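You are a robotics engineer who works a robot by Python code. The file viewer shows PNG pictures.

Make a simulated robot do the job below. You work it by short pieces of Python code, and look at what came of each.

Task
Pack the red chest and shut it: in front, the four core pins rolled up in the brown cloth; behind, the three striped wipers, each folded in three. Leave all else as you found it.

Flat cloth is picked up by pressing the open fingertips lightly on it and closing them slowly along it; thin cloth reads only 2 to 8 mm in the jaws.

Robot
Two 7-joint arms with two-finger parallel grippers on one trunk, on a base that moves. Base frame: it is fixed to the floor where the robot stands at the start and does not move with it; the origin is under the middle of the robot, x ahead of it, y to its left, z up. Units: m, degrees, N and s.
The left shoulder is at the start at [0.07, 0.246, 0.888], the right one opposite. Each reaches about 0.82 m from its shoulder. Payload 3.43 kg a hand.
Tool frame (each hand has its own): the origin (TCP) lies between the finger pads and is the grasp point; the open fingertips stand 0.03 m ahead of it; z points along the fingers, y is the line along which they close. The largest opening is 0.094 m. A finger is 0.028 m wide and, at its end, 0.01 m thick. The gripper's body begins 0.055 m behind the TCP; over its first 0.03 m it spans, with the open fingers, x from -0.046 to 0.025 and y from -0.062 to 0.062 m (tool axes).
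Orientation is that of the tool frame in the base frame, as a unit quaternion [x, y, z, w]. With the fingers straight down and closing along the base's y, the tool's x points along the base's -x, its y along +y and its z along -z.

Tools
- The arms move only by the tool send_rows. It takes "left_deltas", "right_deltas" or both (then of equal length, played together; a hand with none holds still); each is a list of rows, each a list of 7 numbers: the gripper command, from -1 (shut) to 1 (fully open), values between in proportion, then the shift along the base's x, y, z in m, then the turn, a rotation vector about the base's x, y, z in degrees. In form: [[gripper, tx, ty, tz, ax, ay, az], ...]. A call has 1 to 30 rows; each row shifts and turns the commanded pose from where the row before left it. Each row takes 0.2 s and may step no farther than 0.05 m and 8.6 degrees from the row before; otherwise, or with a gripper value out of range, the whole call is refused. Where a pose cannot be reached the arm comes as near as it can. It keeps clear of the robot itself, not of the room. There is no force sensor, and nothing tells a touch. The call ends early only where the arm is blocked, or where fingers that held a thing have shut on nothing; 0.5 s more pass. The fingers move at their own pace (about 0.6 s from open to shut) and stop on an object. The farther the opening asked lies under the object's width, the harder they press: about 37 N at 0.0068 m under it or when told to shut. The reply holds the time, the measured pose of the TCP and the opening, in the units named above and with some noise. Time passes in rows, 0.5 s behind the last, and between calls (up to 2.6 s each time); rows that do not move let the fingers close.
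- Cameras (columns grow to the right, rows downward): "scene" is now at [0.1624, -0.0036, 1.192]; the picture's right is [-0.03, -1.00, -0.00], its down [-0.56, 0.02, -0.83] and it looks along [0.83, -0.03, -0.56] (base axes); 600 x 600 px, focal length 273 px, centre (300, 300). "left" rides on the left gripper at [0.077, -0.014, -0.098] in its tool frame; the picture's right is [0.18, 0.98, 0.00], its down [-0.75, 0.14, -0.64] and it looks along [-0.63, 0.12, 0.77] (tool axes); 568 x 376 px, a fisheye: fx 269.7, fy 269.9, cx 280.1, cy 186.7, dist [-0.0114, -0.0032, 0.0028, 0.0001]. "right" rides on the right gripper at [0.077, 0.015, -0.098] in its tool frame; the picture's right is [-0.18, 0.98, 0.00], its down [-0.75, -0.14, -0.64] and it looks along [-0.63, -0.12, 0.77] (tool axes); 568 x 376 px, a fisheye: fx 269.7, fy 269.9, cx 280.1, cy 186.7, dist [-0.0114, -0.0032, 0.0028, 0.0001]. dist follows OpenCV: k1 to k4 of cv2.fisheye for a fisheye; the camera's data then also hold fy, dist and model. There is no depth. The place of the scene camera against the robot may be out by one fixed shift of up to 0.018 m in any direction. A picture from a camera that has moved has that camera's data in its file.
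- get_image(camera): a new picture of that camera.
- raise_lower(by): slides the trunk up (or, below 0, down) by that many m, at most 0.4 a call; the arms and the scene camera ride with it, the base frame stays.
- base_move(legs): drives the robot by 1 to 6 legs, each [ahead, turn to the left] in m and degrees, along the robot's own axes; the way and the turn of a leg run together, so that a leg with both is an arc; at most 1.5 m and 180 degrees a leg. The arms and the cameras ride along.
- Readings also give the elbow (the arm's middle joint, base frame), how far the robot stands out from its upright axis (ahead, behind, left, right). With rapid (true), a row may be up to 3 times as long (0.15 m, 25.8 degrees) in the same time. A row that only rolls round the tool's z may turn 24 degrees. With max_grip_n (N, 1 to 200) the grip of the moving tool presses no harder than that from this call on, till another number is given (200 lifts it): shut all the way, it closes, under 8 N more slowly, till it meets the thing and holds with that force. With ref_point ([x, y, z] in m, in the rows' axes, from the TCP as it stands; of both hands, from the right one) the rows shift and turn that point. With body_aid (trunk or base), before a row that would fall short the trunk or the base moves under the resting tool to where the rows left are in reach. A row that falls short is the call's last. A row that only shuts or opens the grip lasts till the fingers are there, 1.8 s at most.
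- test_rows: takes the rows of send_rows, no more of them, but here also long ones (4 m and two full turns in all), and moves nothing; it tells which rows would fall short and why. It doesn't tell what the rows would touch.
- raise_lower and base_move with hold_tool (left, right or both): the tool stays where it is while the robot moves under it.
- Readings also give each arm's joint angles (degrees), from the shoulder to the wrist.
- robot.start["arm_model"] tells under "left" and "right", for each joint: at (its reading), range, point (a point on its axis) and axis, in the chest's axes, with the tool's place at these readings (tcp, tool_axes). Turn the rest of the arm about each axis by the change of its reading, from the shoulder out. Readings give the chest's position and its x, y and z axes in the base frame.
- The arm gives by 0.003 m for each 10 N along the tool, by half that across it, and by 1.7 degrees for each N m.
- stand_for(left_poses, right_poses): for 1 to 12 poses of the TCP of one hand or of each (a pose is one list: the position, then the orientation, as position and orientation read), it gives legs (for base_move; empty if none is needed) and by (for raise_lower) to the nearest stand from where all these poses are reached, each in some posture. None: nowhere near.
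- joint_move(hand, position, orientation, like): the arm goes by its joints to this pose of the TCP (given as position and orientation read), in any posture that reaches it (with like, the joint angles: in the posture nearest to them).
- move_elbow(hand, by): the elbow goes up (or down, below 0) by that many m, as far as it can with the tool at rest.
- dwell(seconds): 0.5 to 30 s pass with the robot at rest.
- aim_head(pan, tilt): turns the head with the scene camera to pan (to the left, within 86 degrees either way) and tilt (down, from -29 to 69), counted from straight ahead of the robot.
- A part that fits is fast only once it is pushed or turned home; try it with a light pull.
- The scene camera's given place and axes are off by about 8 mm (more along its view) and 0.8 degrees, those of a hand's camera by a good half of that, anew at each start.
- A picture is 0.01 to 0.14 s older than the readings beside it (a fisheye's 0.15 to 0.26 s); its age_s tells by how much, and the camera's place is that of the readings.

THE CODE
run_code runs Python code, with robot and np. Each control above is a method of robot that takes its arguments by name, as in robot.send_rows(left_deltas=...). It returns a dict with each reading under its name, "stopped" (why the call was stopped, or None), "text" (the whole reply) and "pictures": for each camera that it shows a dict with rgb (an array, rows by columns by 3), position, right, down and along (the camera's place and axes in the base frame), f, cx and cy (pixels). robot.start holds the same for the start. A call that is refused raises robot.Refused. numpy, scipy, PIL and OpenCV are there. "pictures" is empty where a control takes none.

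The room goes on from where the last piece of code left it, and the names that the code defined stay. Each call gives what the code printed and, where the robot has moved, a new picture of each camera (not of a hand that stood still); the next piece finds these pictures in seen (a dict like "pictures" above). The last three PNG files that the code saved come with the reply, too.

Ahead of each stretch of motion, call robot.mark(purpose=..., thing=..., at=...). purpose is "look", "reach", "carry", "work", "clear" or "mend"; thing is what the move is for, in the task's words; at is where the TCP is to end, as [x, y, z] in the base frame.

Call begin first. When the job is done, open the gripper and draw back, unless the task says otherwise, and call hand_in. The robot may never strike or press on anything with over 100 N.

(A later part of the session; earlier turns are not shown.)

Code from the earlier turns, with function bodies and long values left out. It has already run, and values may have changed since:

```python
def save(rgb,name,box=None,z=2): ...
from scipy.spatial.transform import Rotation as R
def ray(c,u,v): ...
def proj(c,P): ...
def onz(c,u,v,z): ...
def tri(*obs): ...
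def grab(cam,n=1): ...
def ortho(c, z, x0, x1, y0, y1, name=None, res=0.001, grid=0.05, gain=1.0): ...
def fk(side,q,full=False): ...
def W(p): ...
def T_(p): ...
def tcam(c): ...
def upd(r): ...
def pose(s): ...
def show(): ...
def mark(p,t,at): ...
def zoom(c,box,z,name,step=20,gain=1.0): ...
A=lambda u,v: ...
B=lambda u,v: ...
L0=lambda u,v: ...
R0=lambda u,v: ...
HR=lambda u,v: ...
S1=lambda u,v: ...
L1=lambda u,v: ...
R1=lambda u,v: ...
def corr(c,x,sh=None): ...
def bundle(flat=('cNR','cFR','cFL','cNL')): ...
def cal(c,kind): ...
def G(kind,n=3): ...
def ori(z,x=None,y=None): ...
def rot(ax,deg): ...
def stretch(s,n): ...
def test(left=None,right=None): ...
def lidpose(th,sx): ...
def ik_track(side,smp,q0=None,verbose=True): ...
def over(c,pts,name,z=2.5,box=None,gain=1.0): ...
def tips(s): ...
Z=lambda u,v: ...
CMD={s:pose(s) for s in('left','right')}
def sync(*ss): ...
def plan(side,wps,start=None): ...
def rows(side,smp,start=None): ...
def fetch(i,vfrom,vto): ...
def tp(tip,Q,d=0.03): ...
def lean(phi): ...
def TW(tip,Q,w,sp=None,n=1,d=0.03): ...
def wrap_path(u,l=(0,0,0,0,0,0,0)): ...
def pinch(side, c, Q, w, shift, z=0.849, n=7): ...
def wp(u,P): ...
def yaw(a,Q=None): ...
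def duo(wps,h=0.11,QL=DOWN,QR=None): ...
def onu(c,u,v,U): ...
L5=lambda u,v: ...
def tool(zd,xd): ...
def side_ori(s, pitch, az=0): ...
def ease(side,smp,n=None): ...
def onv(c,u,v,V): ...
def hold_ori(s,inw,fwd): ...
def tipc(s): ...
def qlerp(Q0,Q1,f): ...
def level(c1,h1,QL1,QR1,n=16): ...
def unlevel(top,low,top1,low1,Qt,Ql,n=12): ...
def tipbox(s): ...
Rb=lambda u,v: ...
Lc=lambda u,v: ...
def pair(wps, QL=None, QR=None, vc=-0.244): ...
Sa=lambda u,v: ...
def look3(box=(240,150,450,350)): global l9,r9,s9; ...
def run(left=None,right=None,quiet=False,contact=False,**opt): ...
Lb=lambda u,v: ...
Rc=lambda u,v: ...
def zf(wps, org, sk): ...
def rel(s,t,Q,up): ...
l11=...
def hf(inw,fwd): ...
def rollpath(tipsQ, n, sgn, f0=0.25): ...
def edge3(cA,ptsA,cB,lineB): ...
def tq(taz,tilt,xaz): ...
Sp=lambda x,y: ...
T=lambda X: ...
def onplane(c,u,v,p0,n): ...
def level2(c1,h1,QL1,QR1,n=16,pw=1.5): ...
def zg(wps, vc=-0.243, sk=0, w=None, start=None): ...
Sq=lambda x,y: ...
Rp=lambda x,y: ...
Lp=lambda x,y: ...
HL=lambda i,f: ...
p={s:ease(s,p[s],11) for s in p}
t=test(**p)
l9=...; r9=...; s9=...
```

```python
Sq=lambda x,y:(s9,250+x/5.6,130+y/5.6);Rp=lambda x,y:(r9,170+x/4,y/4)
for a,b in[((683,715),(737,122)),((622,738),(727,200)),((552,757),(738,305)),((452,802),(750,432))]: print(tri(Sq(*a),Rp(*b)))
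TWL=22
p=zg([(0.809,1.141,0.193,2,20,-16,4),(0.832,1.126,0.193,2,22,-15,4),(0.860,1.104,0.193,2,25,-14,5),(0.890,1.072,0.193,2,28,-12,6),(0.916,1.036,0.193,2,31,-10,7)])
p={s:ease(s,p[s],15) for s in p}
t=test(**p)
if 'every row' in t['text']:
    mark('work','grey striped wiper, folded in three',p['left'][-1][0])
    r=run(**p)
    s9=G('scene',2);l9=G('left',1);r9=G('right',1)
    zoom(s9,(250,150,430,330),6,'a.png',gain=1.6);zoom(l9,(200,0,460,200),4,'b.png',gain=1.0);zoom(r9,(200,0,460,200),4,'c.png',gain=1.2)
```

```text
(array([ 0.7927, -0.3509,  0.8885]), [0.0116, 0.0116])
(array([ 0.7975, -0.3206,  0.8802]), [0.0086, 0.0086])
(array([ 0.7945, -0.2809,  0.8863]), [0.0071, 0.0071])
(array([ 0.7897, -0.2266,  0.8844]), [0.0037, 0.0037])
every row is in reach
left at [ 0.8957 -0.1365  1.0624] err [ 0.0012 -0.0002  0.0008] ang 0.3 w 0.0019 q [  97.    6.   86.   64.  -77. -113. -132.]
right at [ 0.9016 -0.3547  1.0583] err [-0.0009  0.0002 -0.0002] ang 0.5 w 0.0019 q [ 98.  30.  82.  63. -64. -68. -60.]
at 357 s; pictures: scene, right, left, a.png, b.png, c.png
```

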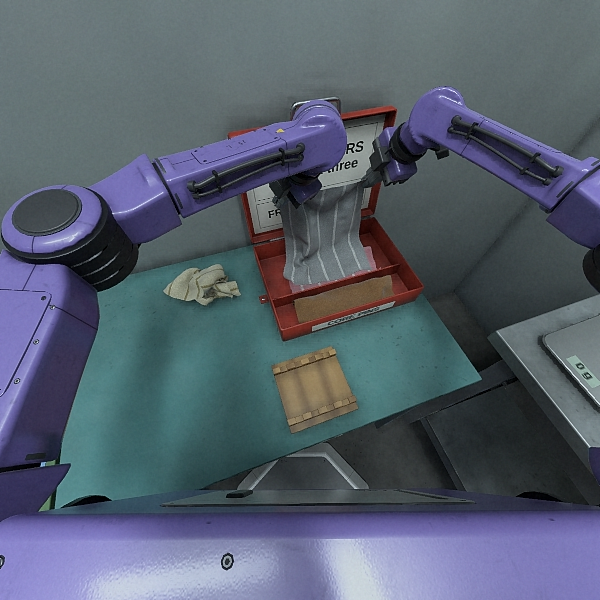

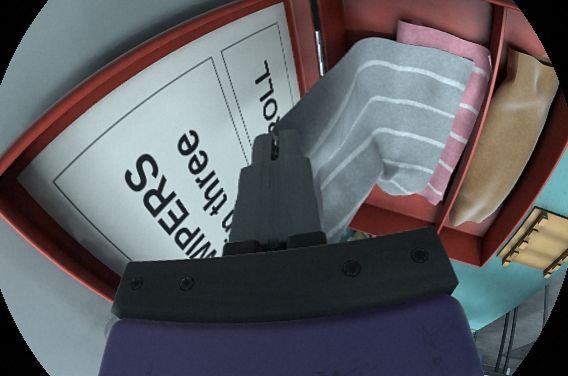

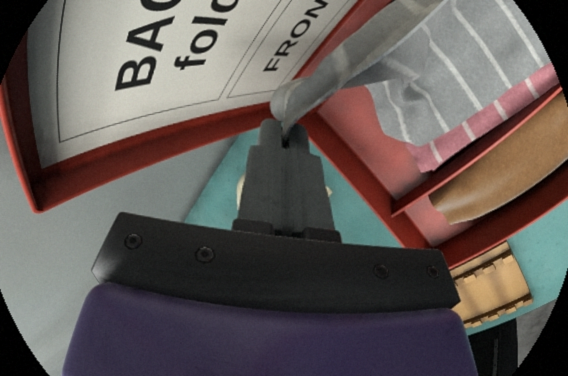

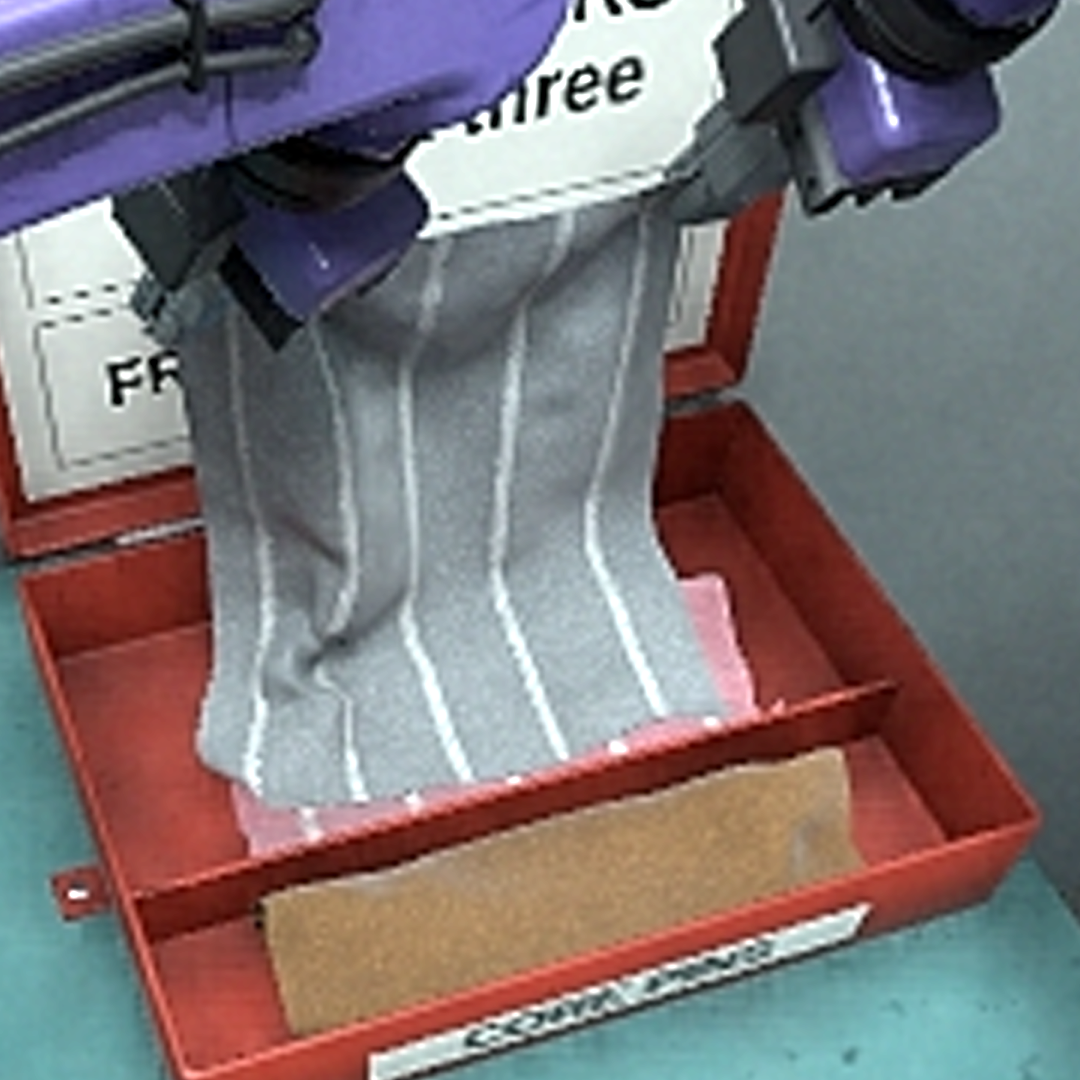

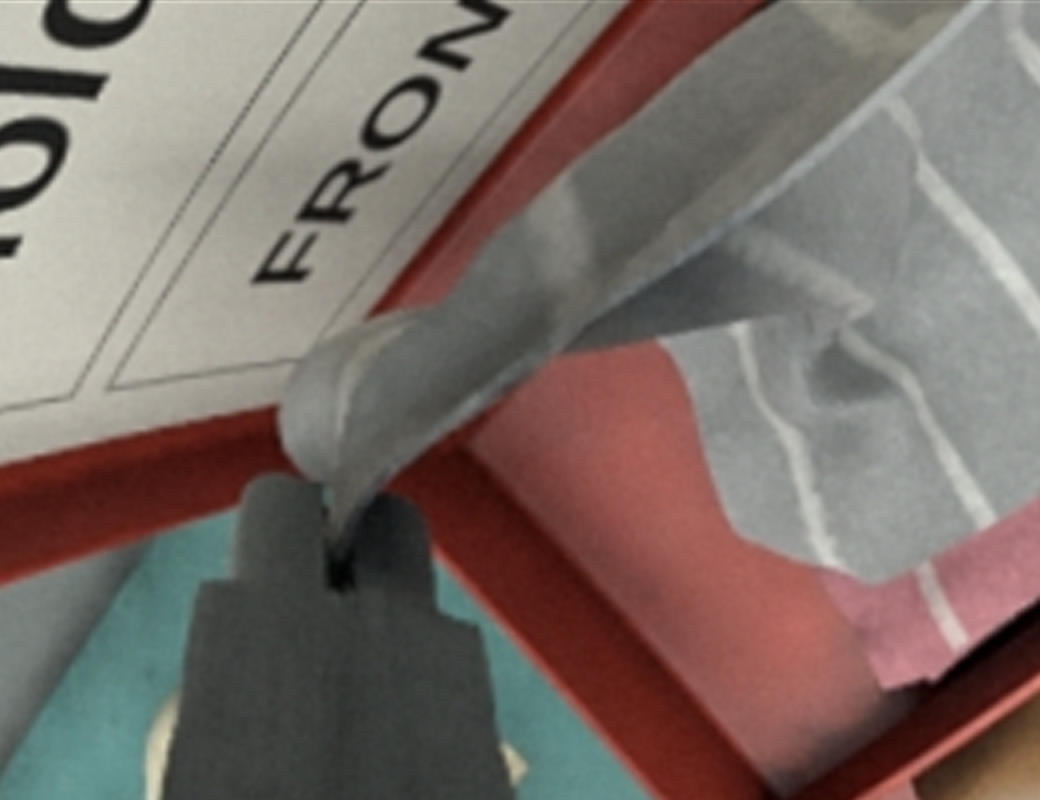

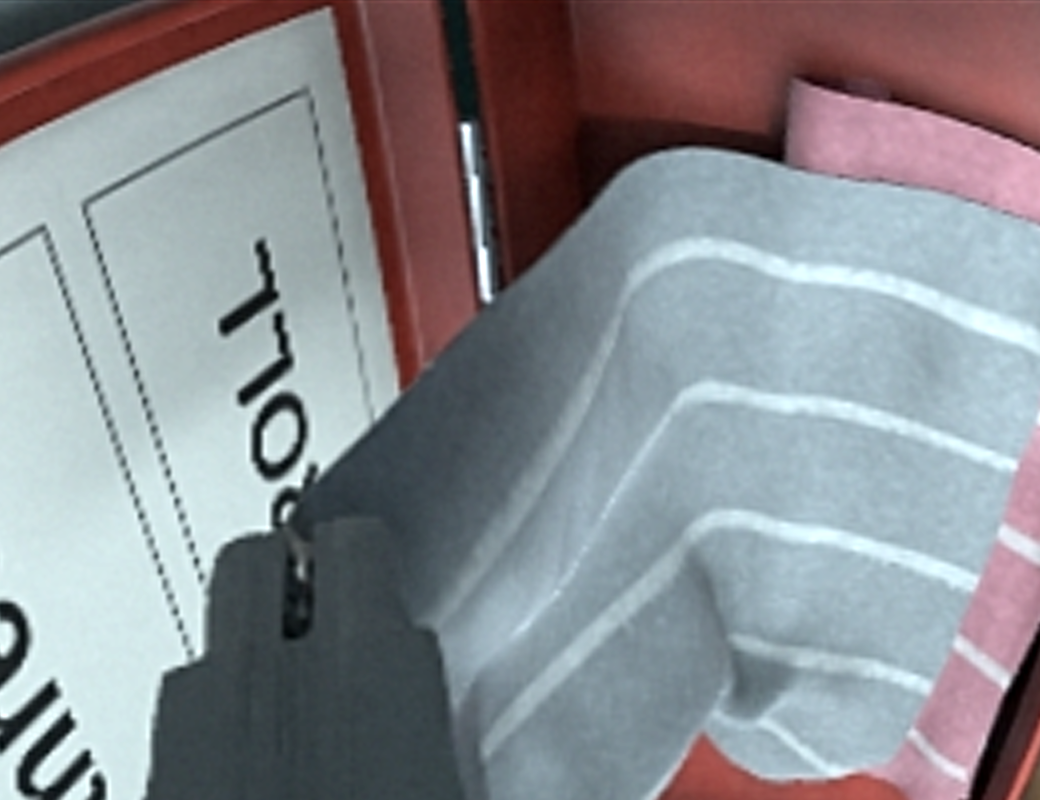

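```python
Sq=lambda x,y:(s9,250+x/6,150+y/6);Rp=lambda x,y:(r9,200+x/4,y/4);Lp=lambda x,y:(l9,200+x/4,y/4)
print('st1',tri(Sq(257,792),Lp(830,567),Rp(845,770)))
print('st2',tri(Sq(357,800),Lp(987,525),Rp(932,688)))
print('st3',tri(Sq(467,780),Rp(975,585)))
print('st4',tri(Sq(563,757),Rp(1015,465)))
print('left corner',tri(Sq(198,750),Lp(735,530)))
print('cone',tri(Sq(335,640),Lp(872,303),Rp(730,680)))
print('bend st5');_=edge3(Rp,[(800,270),(720,247),(660,255),(625,300),(580,400)],Sq,[(660,715),(620,610),(592,540),(597,470),(625,330)])
print('bend st3');_=edge3(Rp,[(820,533),(730,517),(690,545),(620,615)],Sq,[(467,780),(430,680),(408,620),(413,560),(405,380)])
ortho(r9,0.838,0.74,0.98,-0.42,-0.06,'a.png',0.0004,0.05,1.1);ortho(s9,0.838,0.74,0.98,-0.42,-0.06,'b.png',0.0004,0.05,1.5)
```

```text
st1 (array([ 0.8371, -0.1316,  0.8351]), [0.0058, 0.0036, 0.0042])
st2 (array([ 0.8163, -0.1766,  0.8301]), [0.0013, 0.0023, 0.0014])
st3 (array([ 0.8114, -0.2285,  0.8312]), [0.0009, 0.0009])
st4 (array([ 0.8086, -0.2754,  0.8314]), [0.0002, 0.0002])
left corner (array([ 0.863 , -0.115 ,  0.8376]), [0.0022, 0.0022])
cone (array([ 0.8858, -0.1914,  0.8627]), [0.0023, 0.0024, 0.0025])
bend st5
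(800, 270) (array([ 0.878 , -0.3305,  0.8481]), 0.0001)
(720, 247) (array([ 0.9   , -0.3337,  0.847 ]), 0.0003)
(660, 255) (array([ 0.9143, -0.3337,  0.859 ]), 0.0)
(625, 300) (array([ 0.9164, -0.3319,  0.8868]), 0.0002)
(580, 400) (array([ 0.913 , -0.3282,  0.9313]), 0.0005)
bend st3
(820, 533) (array([ 0.8668, -0.2337,  0.8321]), 0.0001)
(730, 517) (array([ 0.8971, -0.2352,  0.8365]), 0.0002)
(690, 545) (array([ 0.9055, -0.2361,  0.8568]), 0.0001)
(620, 615) (array([ 0.9155, -0.2371,  0.8965]), 0.0008)
at 357 s; pictures: a.png, b.png
```

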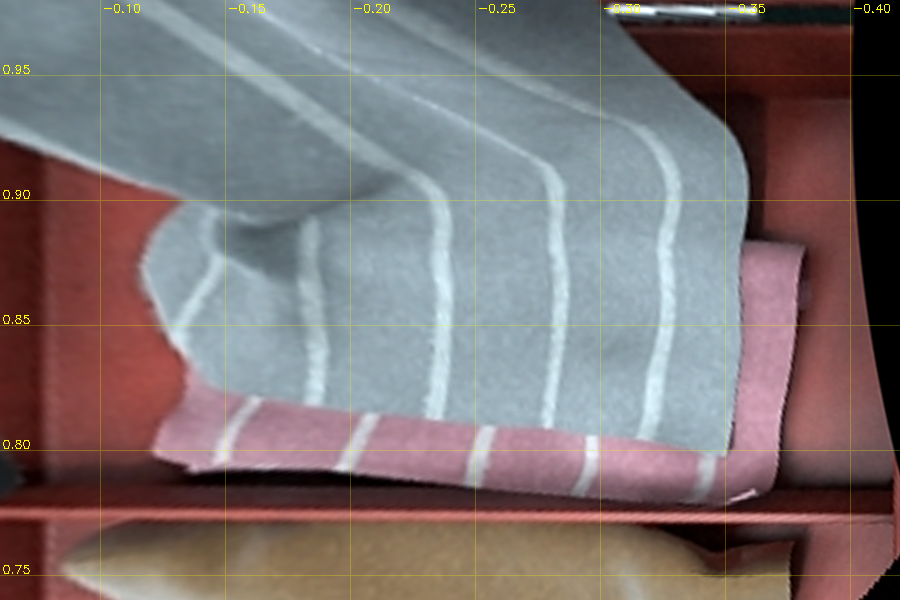

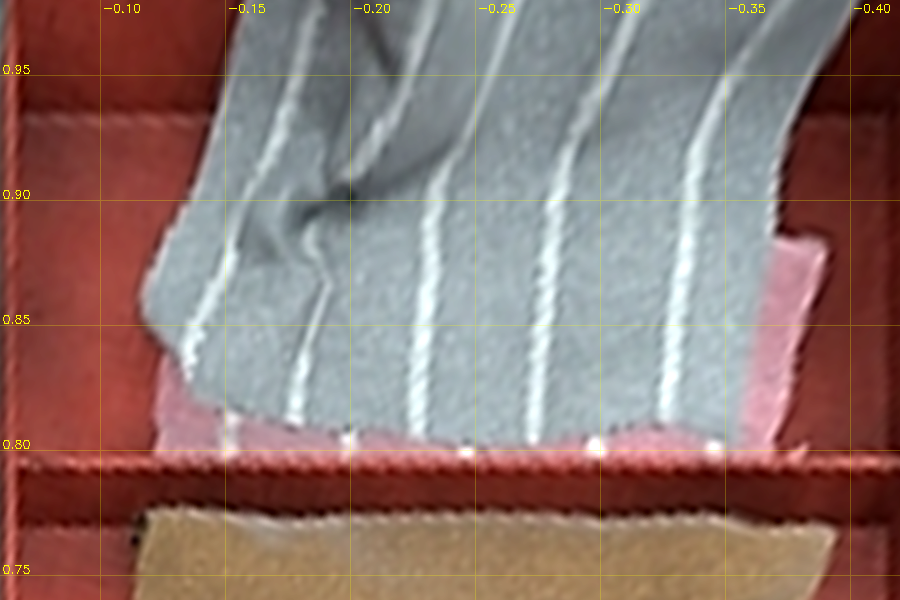

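```python
TWL=30
p=zg([(0.911,1.015,0.193,2,28,-12,6),(0.885,0.990,0.193,2,22,-15,5),(0.852,0.966,0.193,2,14,-18,4),(0.820,0.947,0.193,2,8,-19,4)])
p={s:ease(s,p[s],14) for s in p}
t=test(**p)
if 'every row' in t['text']:
    mark('work','grey striped wiper, folded in three',p['left'][-1][0])
    r=run(**p)
    s9=G('scene',2);l9=G('left',1);r9=G('right',1)
    zoom(s9,(250,170,430,340),6,'a.png',gain=1.6);zoom(l9,(170,0,430,200),4,'b.png',gain=1.0);zoom(r9,(170,0,430,200),4,'c.png',gain=1.2)
```

```text
every row is in reach
left at [ 0.8091 -0.1401  0.9807] err [ 0.0008 -0.0002  0.0009] ang 0.1 w 0.0019 q [  90.   -0.   84.   59.  -53. -127. -117.]
right at [ 0.8149 -0.3537  0.9733] err [-0.0014  0.0006 -0.0004] ang 0.5 w 0.0019 q [ 96.  33.  75.  70. -54. -85. -49.]
at 361 s; pictures: scene, right, left, a.png, b.png, c.png
```

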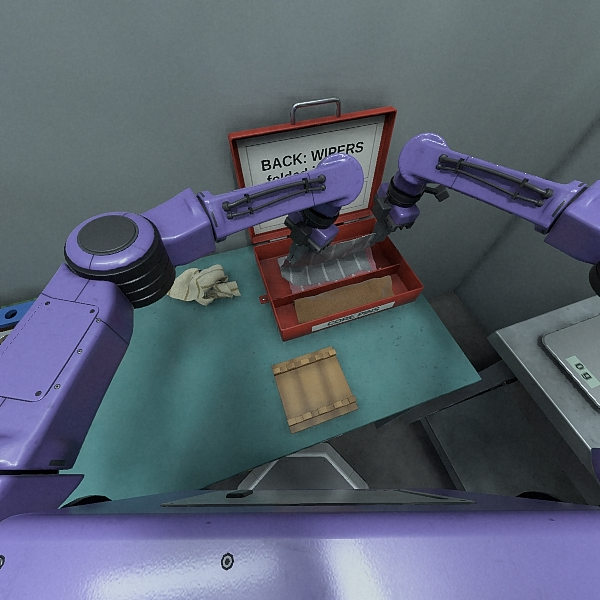

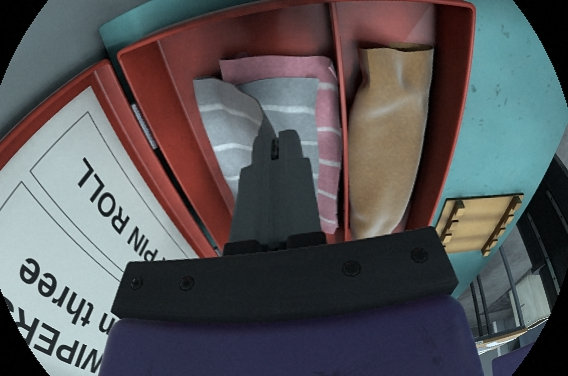

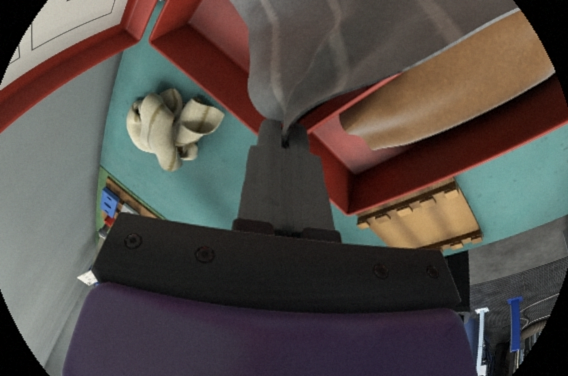

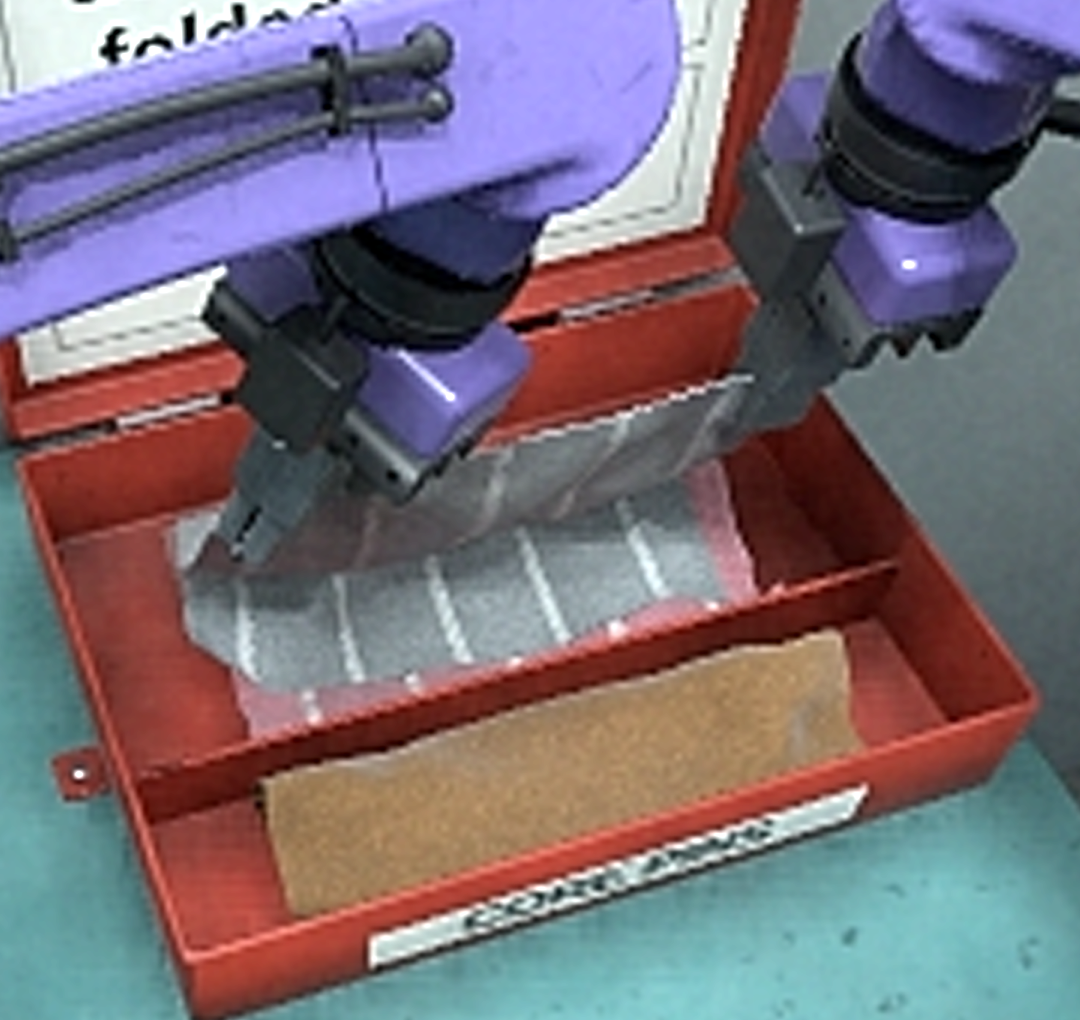

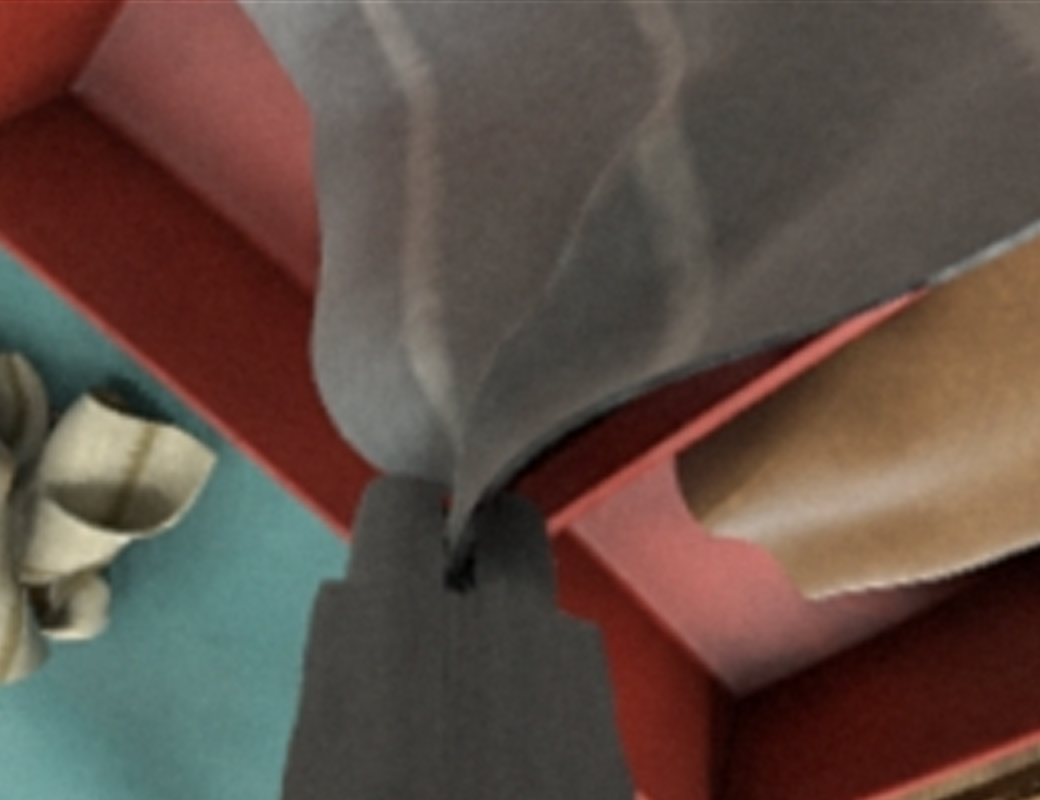

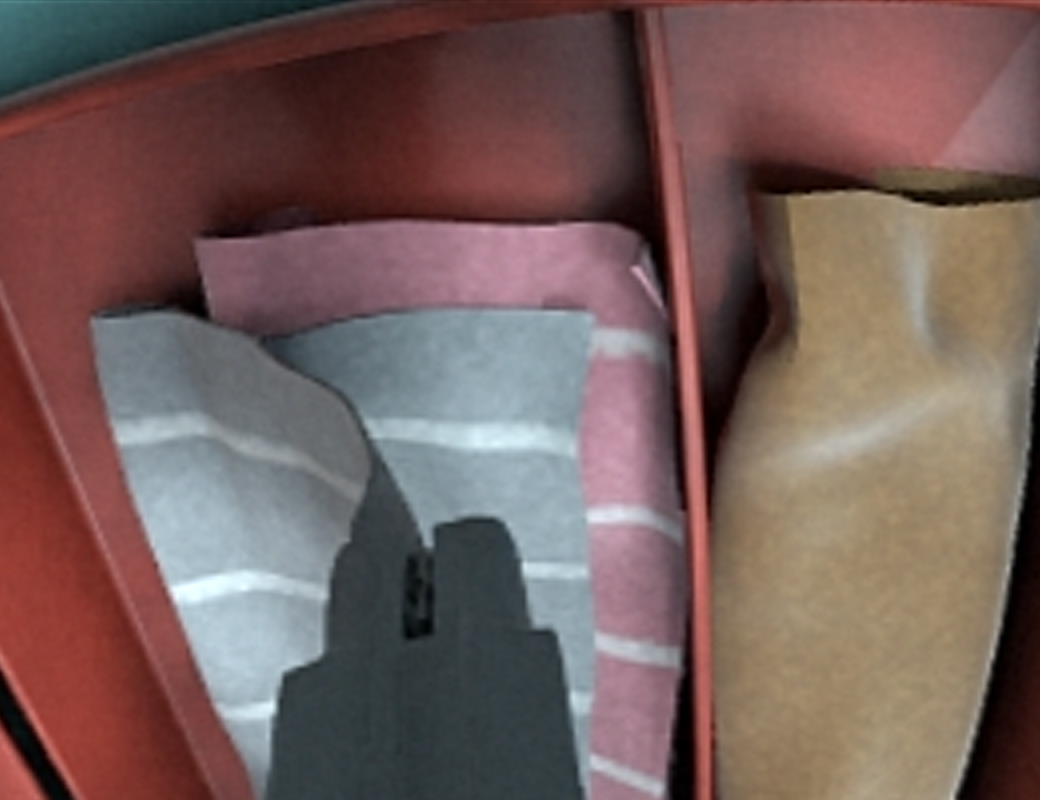

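```python
Sq=lambda x,y:(s9,250+x/6,170+y/6);Rp=lambda x,y:(r9,170+x/4,y/4);Lp=lambda x,y:(l9,170+x/4,y/4)
print('left fold end',onz(*Sq(165,532),0.84),onz(*Sq(165,532),0.85))
for nm,v,pts in[('st5',-0.333,[(115,438),(200,428),(280,455),(365,490)]),('st4',-0.283,[(177,592),(250,578),(325,592)]),('st3',-0.235,[(222,712),(268,708)])]:
    for q in pts: print(nm,q,onv(*Rp(*q),v).round(3),onz(*Rp(*q),0.845).round(3))
print('st5 bottom',onz(*Rp(575,442),0.838))
for nm,v,pts in[('st2',-0.185,[(375,520),(360,565)]),('st3',-0.237,[(500,455),(485,525)]),('st4',-0.287,[(625,420),(590,470),(560,515)]),('st5',-0.335,[(725,400),(680,470)])]:
    for q in pts: print('scene',nm,q,onv(*Sq(*q),v).round(3))
print('left edge');_=edge3(Lp,[(240,0),(310,110),(322,250),(312,370),(370,465)],Sq,[(175,520),(175,560),(187,577),(205,545),(230,545)])
```

```text
left fold end [ 0.9216 -0.1187  0.84  ] [ 0.9131 -0.1169  0.85  ]
st5 (115, 438) [ 0.923 -0.333  0.834] [ 0.916 -0.338  0.845]
st5 (200, 428) [ 0.897 -0.333  0.836] [ 0.893 -0.337  0.845]
st5 (280, 455) [ 0.87  -0.333  0.857] [ 0.875 -0.327  0.845]
st5 (365, 490) [ 0.847 -0.333  0.877] [ 0.857 -0.314  0.845]
st4 (177, 592) [ 0.922 -0.283  0.835] [ 0.916 -0.29   0.845]
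st4 (250, 578) [ 0.9   -0.283  0.832] [ 0.894 -0.292  0.845]
st4 (325, 592) [ 0.876 -0.283  0.842] [ 0.875 -0.285  0.845]
st3 (222, 712) [ 0.924 -0.235  0.834] [ 0.918 -0.245  0.845]
st3 (268, 708) [ 0.909 -0.235  0.833] [ 0.903 -0.246  0.845]
st5 bottom [ 0.8062 -0.3179  0.838 ]
scene st2 (375, 520) [ 0.823 -0.185  0.93 ]
scene st2 (360, 565) [ 0.837 -0.185  0.886]
scene st3 (500, 455) [ 0.823 -0.237  0.951]
scene st3 (485, 525) [ 0.827 -0.237  0.904]
scene st4 (625, 420) [ 0.816 -0.287  0.96 ]
scene st4 (590, 470) [ 0.833 -0.287  0.914]
scene st4 (560, 515) [ 0.85  -0.287  0.868]
scene st5 (725, 400) [ 0.82  -0.335  0.952]
scene st5 (680, 470) [ 0.836 -0.335  0.895]
left edge
(240, 0) (array([ 0.9115, -0.1212,  0.8489]), 0.0001)
(310, 110) (array([ 0.882 , -0.1164,  0.8587]), 0.0001)
(322, 250) (array([ 0.8583, -0.1111,  0.8879]), 0.0)
(312, 370) (array([ 0.8443, -0.1061,  0.9108]), 0.0)
(370, 465) (array([ 0.8283, -0.1185,  0.9344]), 0.0)
at 361 s; pictures: none, as the robot has not moved
```

```python
TWL=28
p1=zg([(0.803,0.930,0.193,2,5,-19,4),(0.803,0.918,0.193,1,4,-19,4)])
TWL=20
p2=zg([(0.832,0.913,0.193,2,8,-16,5),(0.862,0.899,0.193,2,14,-12,6)],start=p1)
TWL=10
p3=zg([(0.884,0.879,0.193,2,19,-9,8),(0.894,0.864,0.193,2,21,-7,9)],start=p2)
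p={s:ease(s,p1[s]+p2[s]+p3[s],18) for s in p1}
t=test(**p)
if 'every row' in t['text']:
    mark('work','grey striped wiper, folded in three',p['left'][-1][0])
    r=run(**p)
    s9=G('scene',2);l9=G('left',1);r9=G('right',1)
    zoom(s9,(250,170,430,340),6,'a.png',gain=1.6);zoom(l9,(170,0,470,200),3.6,'b.png',gain=1.0);zoom(r9,(170,0,470,200),3.6,'c.png',gain=1.2)
```

```text
every row is in reach
left at [ 0.8811 -0.1349  0.8944] err [ 0.0011 -0.0003  0.0009] ang 0.3 w 0.0019 q [  79.    6.   86.   59.  -90.  -98. -153.]
right at [ 0.8831 -0.3544  0.8877] err [-0.0017  0.0008 -0.0003] ang 0.1 w 0.0019 q [ 83.  24.  79.  51. -62. -62. -69.]
at 365 s; pictures: scene, right, left, a.png, b.png, c.png
```

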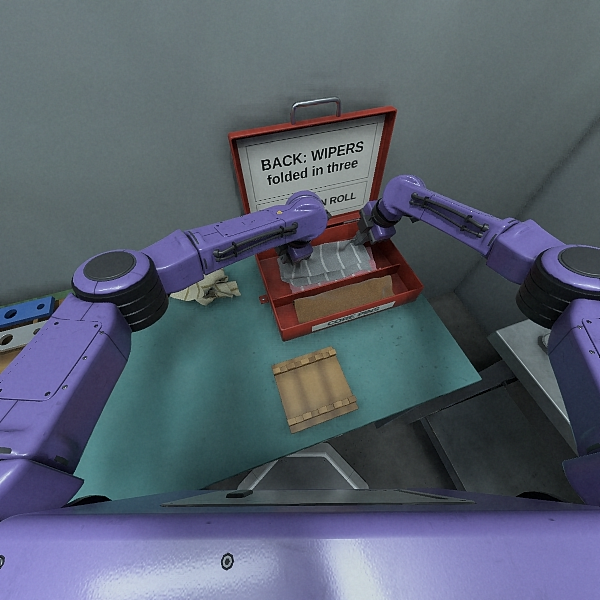

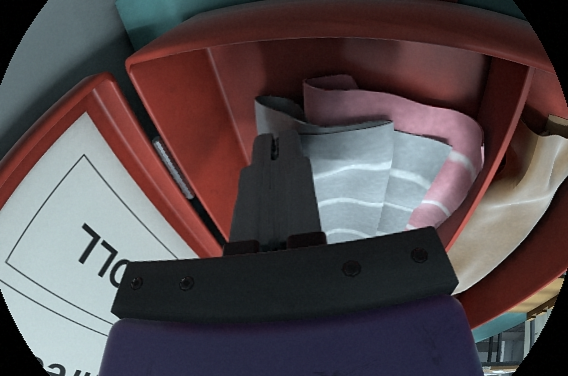

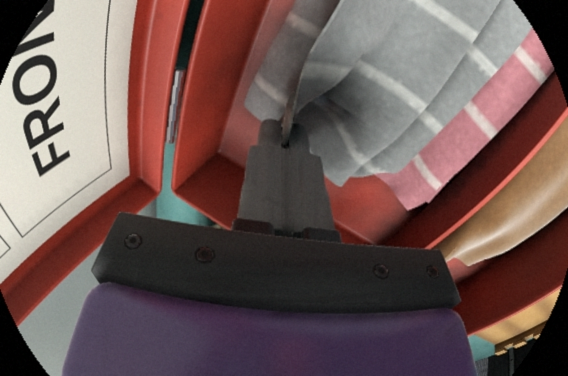

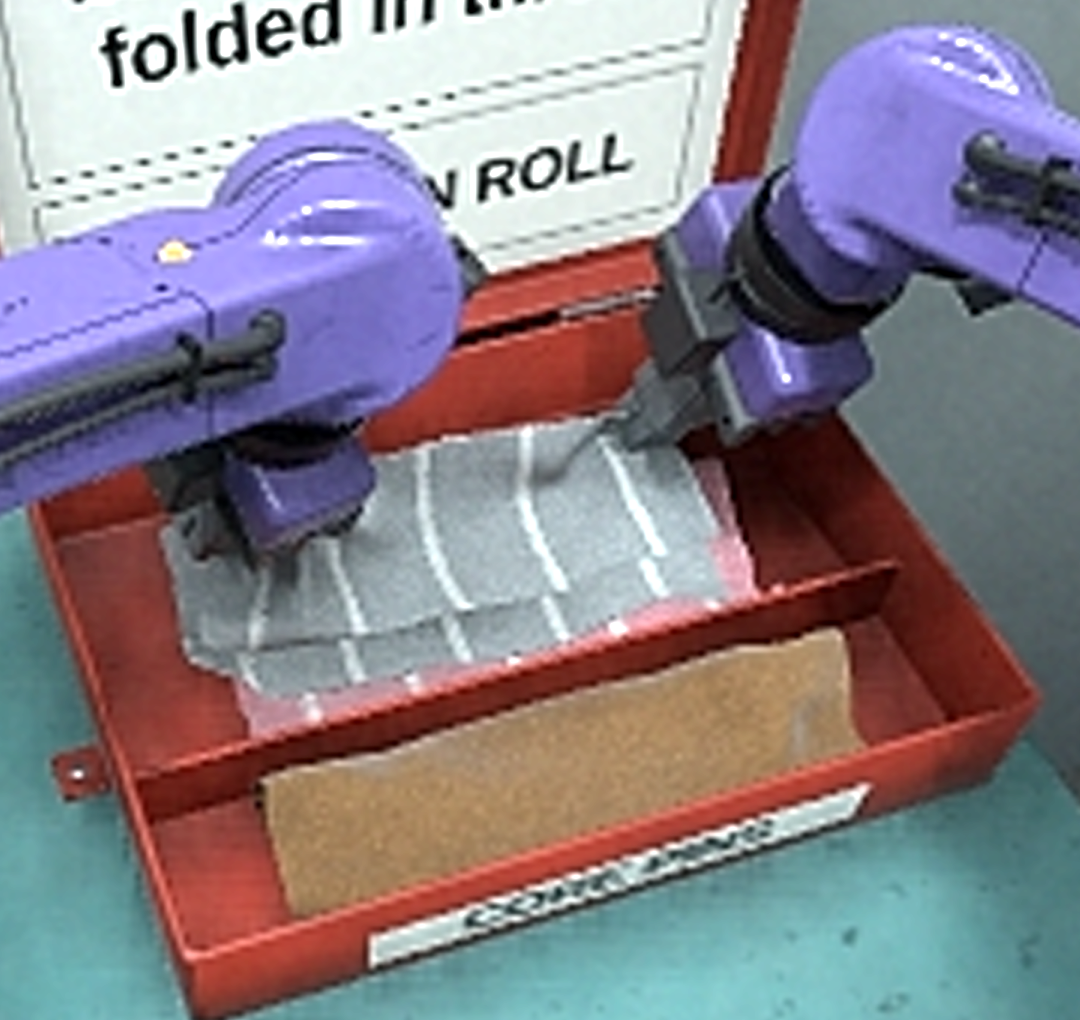

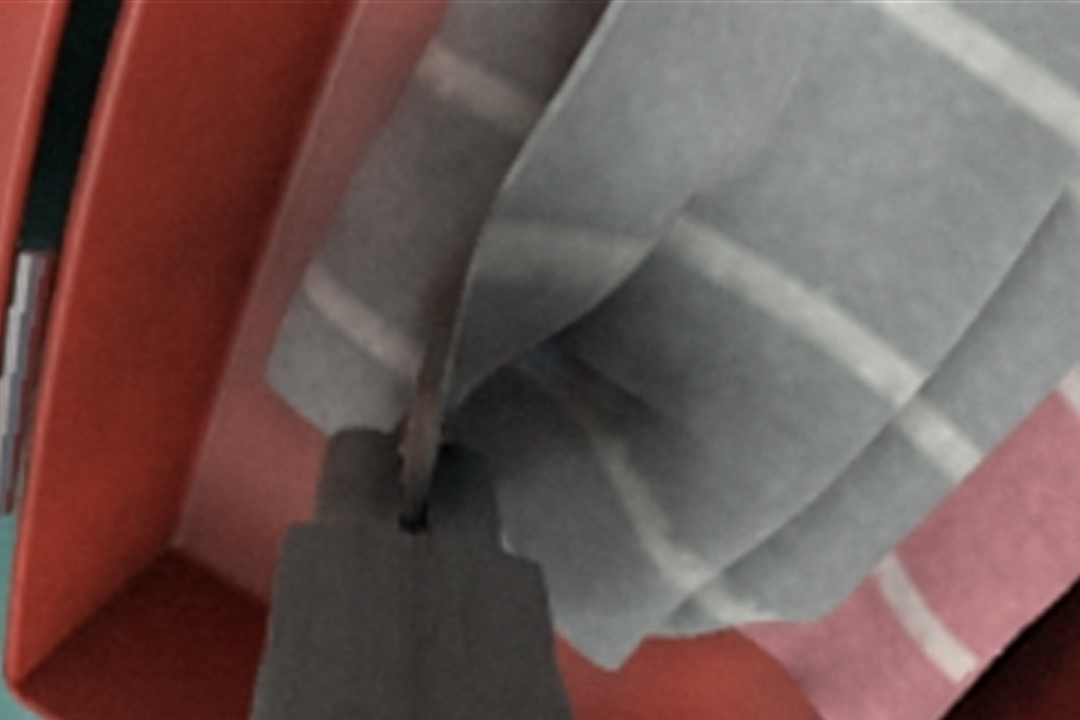

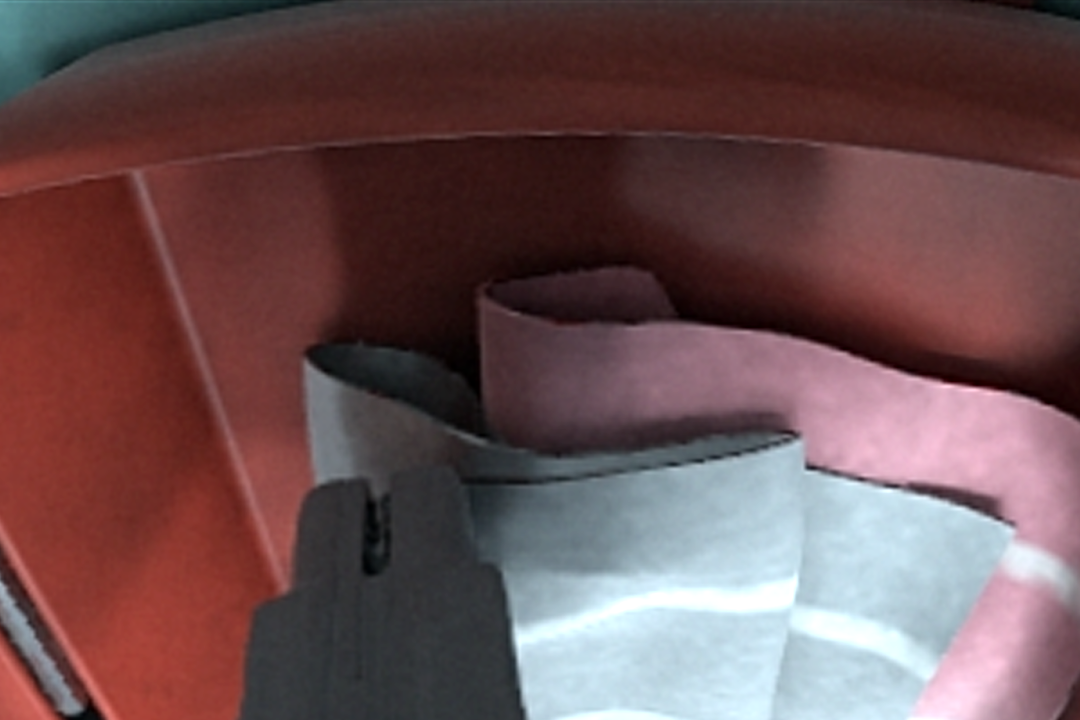

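```python
Sq=lambda x,y:(s9,250+x/6,170+y/6);Rp=lambda x,y:(r9,170+x/3.6,y/3.6);Lp=lambda x,y:(l9,170+x/3.6,y/3.6)
print('front fold st5',tri(Sq(662,553),Rp(796,595)),'edge',tri(Sq(662,598),Rp(935,670)))
print('front fold st2',tri(Sq(356,630),Lp(915,392)),'edge',tri(Sq(357,680),Lp(972,468)))
print('front fold st1',tri(Sq(252,643),Lp(705,582)))
print('back fold left',tri(Sq(160,530),Lp(268,378)),'right',onz(*Rp(305,355),0.835))
```

```text
front fold st5 (array([ 0.8308, -0.3336,  0.8442]), [0.0004, 0.0004]) edge (array([ 0.8046, -0.3214,  0.8459]), [0.0004, 0.0004])
front fold st2 (array([ 0.8348, -0.1832,  0.8433]), [0.0004, 0.0004]) edge (array([ 0.8158, -0.1766,  0.8327]), [0.0009, 0.0009])
front fold st1 (array([ 0.8431, -0.1358,  0.8441]), [0.0011, 0.0011])
back fold left (array([ 0.9316, -0.1179,  0.8311]), [0.0009, 0.0009]) right [ 0.9149 -0.3692  0.835 ]
at 365 s; pictures: none, as the robot has not moved
```

```python
def relb(s,Q2,up,Q3):
    t=tipc(s);Q=CMD[s][1]
    return plan(s,[TW(t+[0.003,0,-0.006],Q,None,0.02,1),TW(t+[0.003,0,-0.006],Q,0.015,None,2),TW(t+[0.018,0,0.012],Q2,0.015,0.012,3),TW(t+[0.014,0,0.05],Q2,0.016,0.02,2),TW(up,Q3,0.02,0.035,4)])
L=relb('left',HL(-5,26),[0.85,-0.08,1.0],hf(0,24)@R.from_euler('z',-35,degrees=True).as_matrix())
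Rr=relb('right',hold_ori('right',9,26),[0.80,-0.35,1.0],hold_ori('right',15,28))
t=test(left=L,right=Rr)
if 'every row' in t['text']:
    mark('clear','grey striped wiper',L[-1][0])
    r=run(left=L,right=Rr)
    s9=G('scene',2);l9=G('left',1);r9=G('right',1)
    zoom(s9,(250,170,430,340),6,'a.png',gain=1.6);zoom(l9,(170,0,470,200),3.6,'b.png',gain=1.0);zoom(r9,(130,0,430,200),3.6,'c.png',gain=1.2)
```

```text
every row is in reach
left at [ 0.8392 -0.0798  1.0278] err [0.0014 0.0002 0.0004] ang 0.3 w 0.0207 q [  92.   27.   89.   94.  -78. -107. -115.]
right at [ 0.7852 -0.3579  1.0246] err [-0.0012 -0.0002 -0.001 ] ang 0.3 w 0.0207 q [ 96.  54.  82.  93. -63. -65. -57.]
at 373 s; pictures: scene, right, left, a.png, b.png, c.png
```

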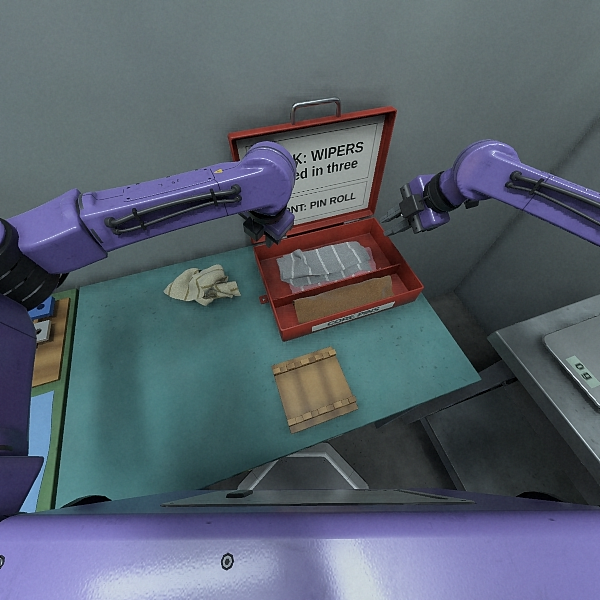

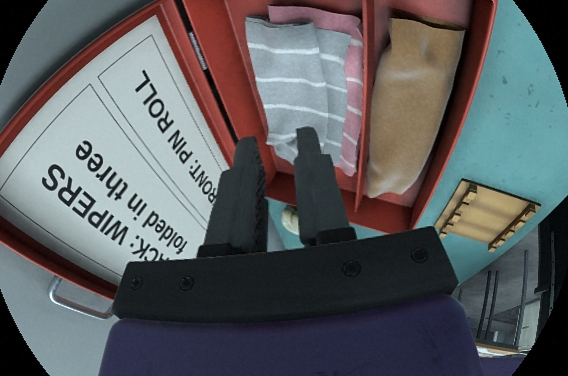

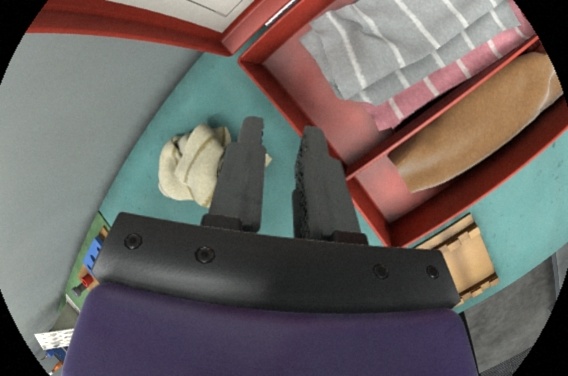

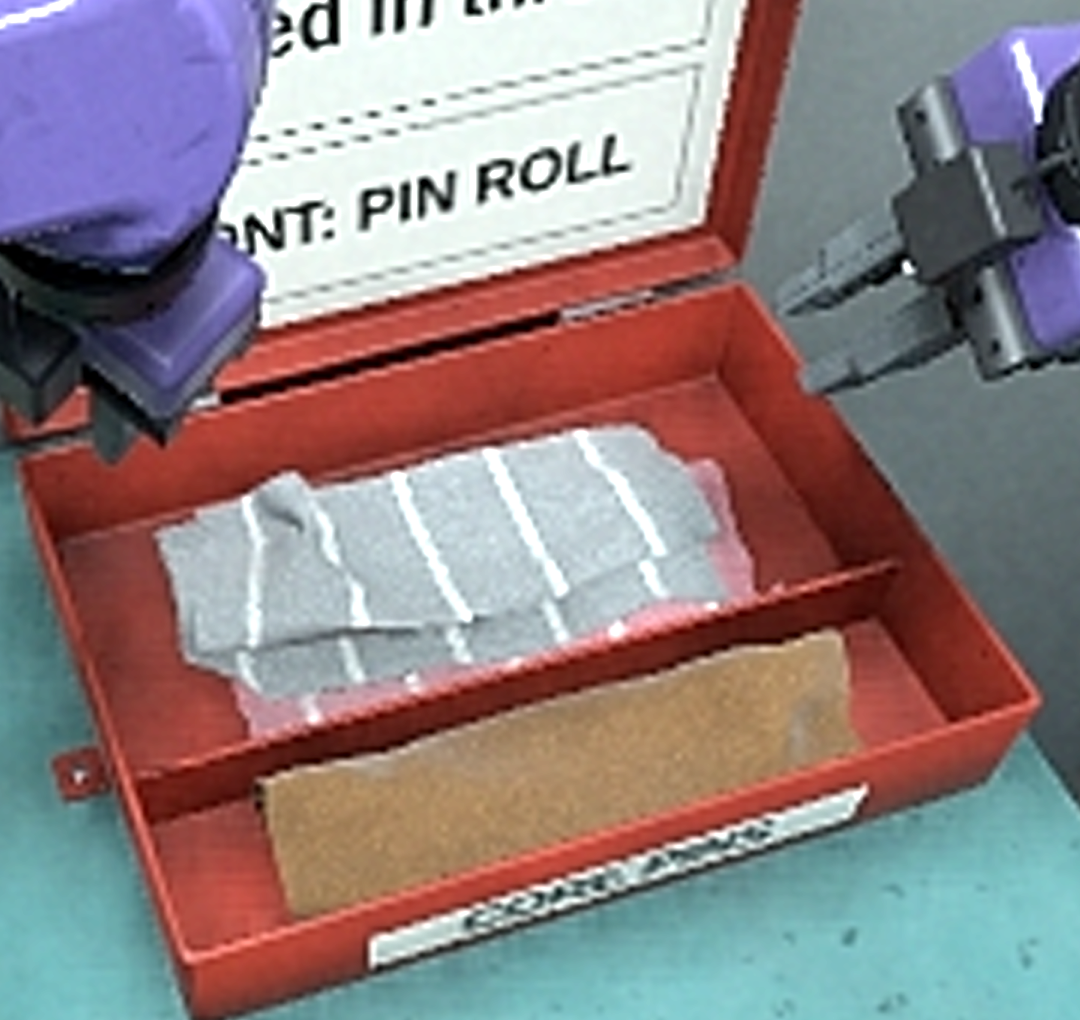

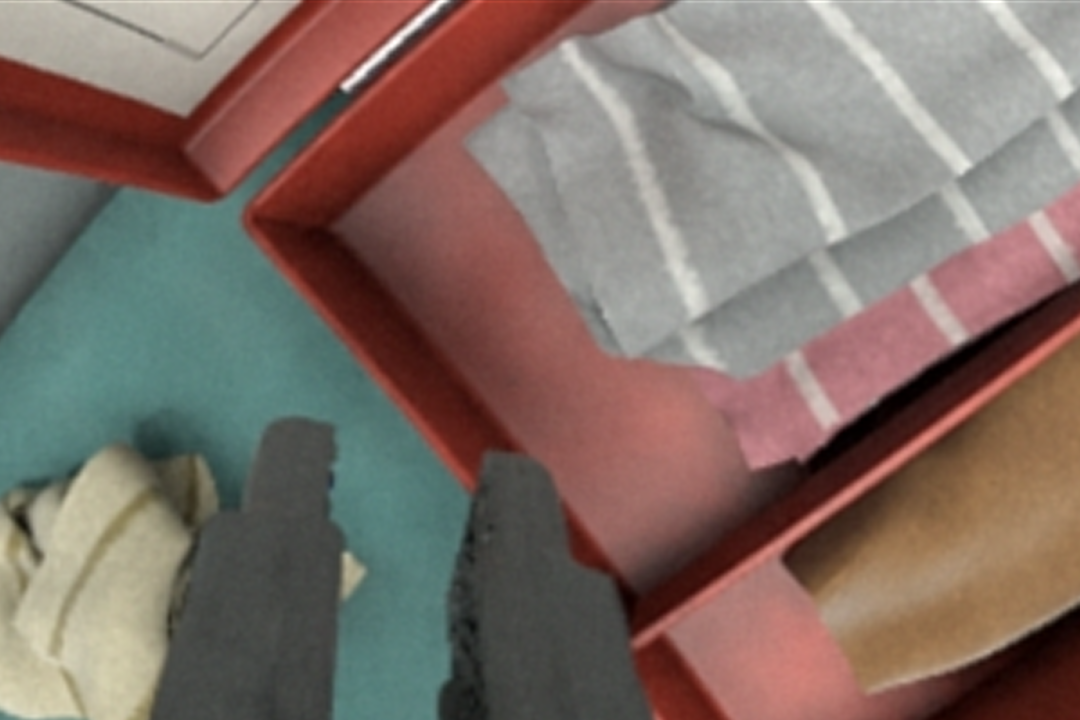

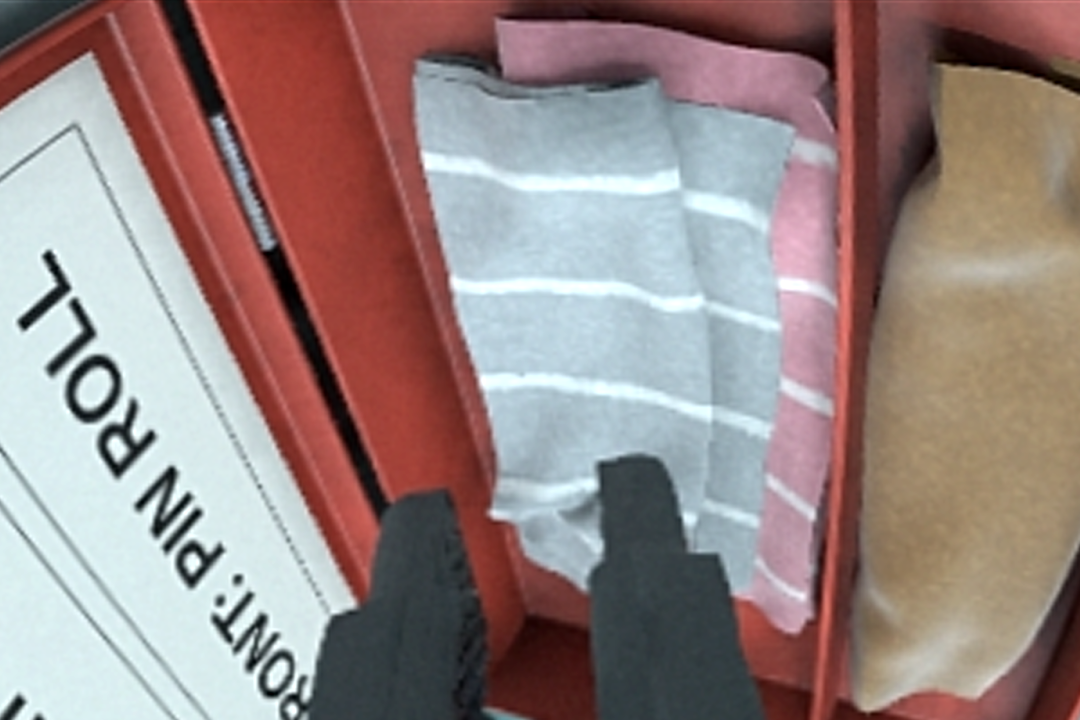

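```python
s12=G('scene',12);l13=G('left',4)
zoom(s12,(155,255,250,315),12,'a.png',gain=1.15)
zoom(l13,(140,100,300,220),7,'b.png',gain=1.0)
zoom(l11,(235,80,385,250),6.5,'c.png',gain=1.0)
```

```text
at 373 s; pictures: a.png, b.png, c.png
```

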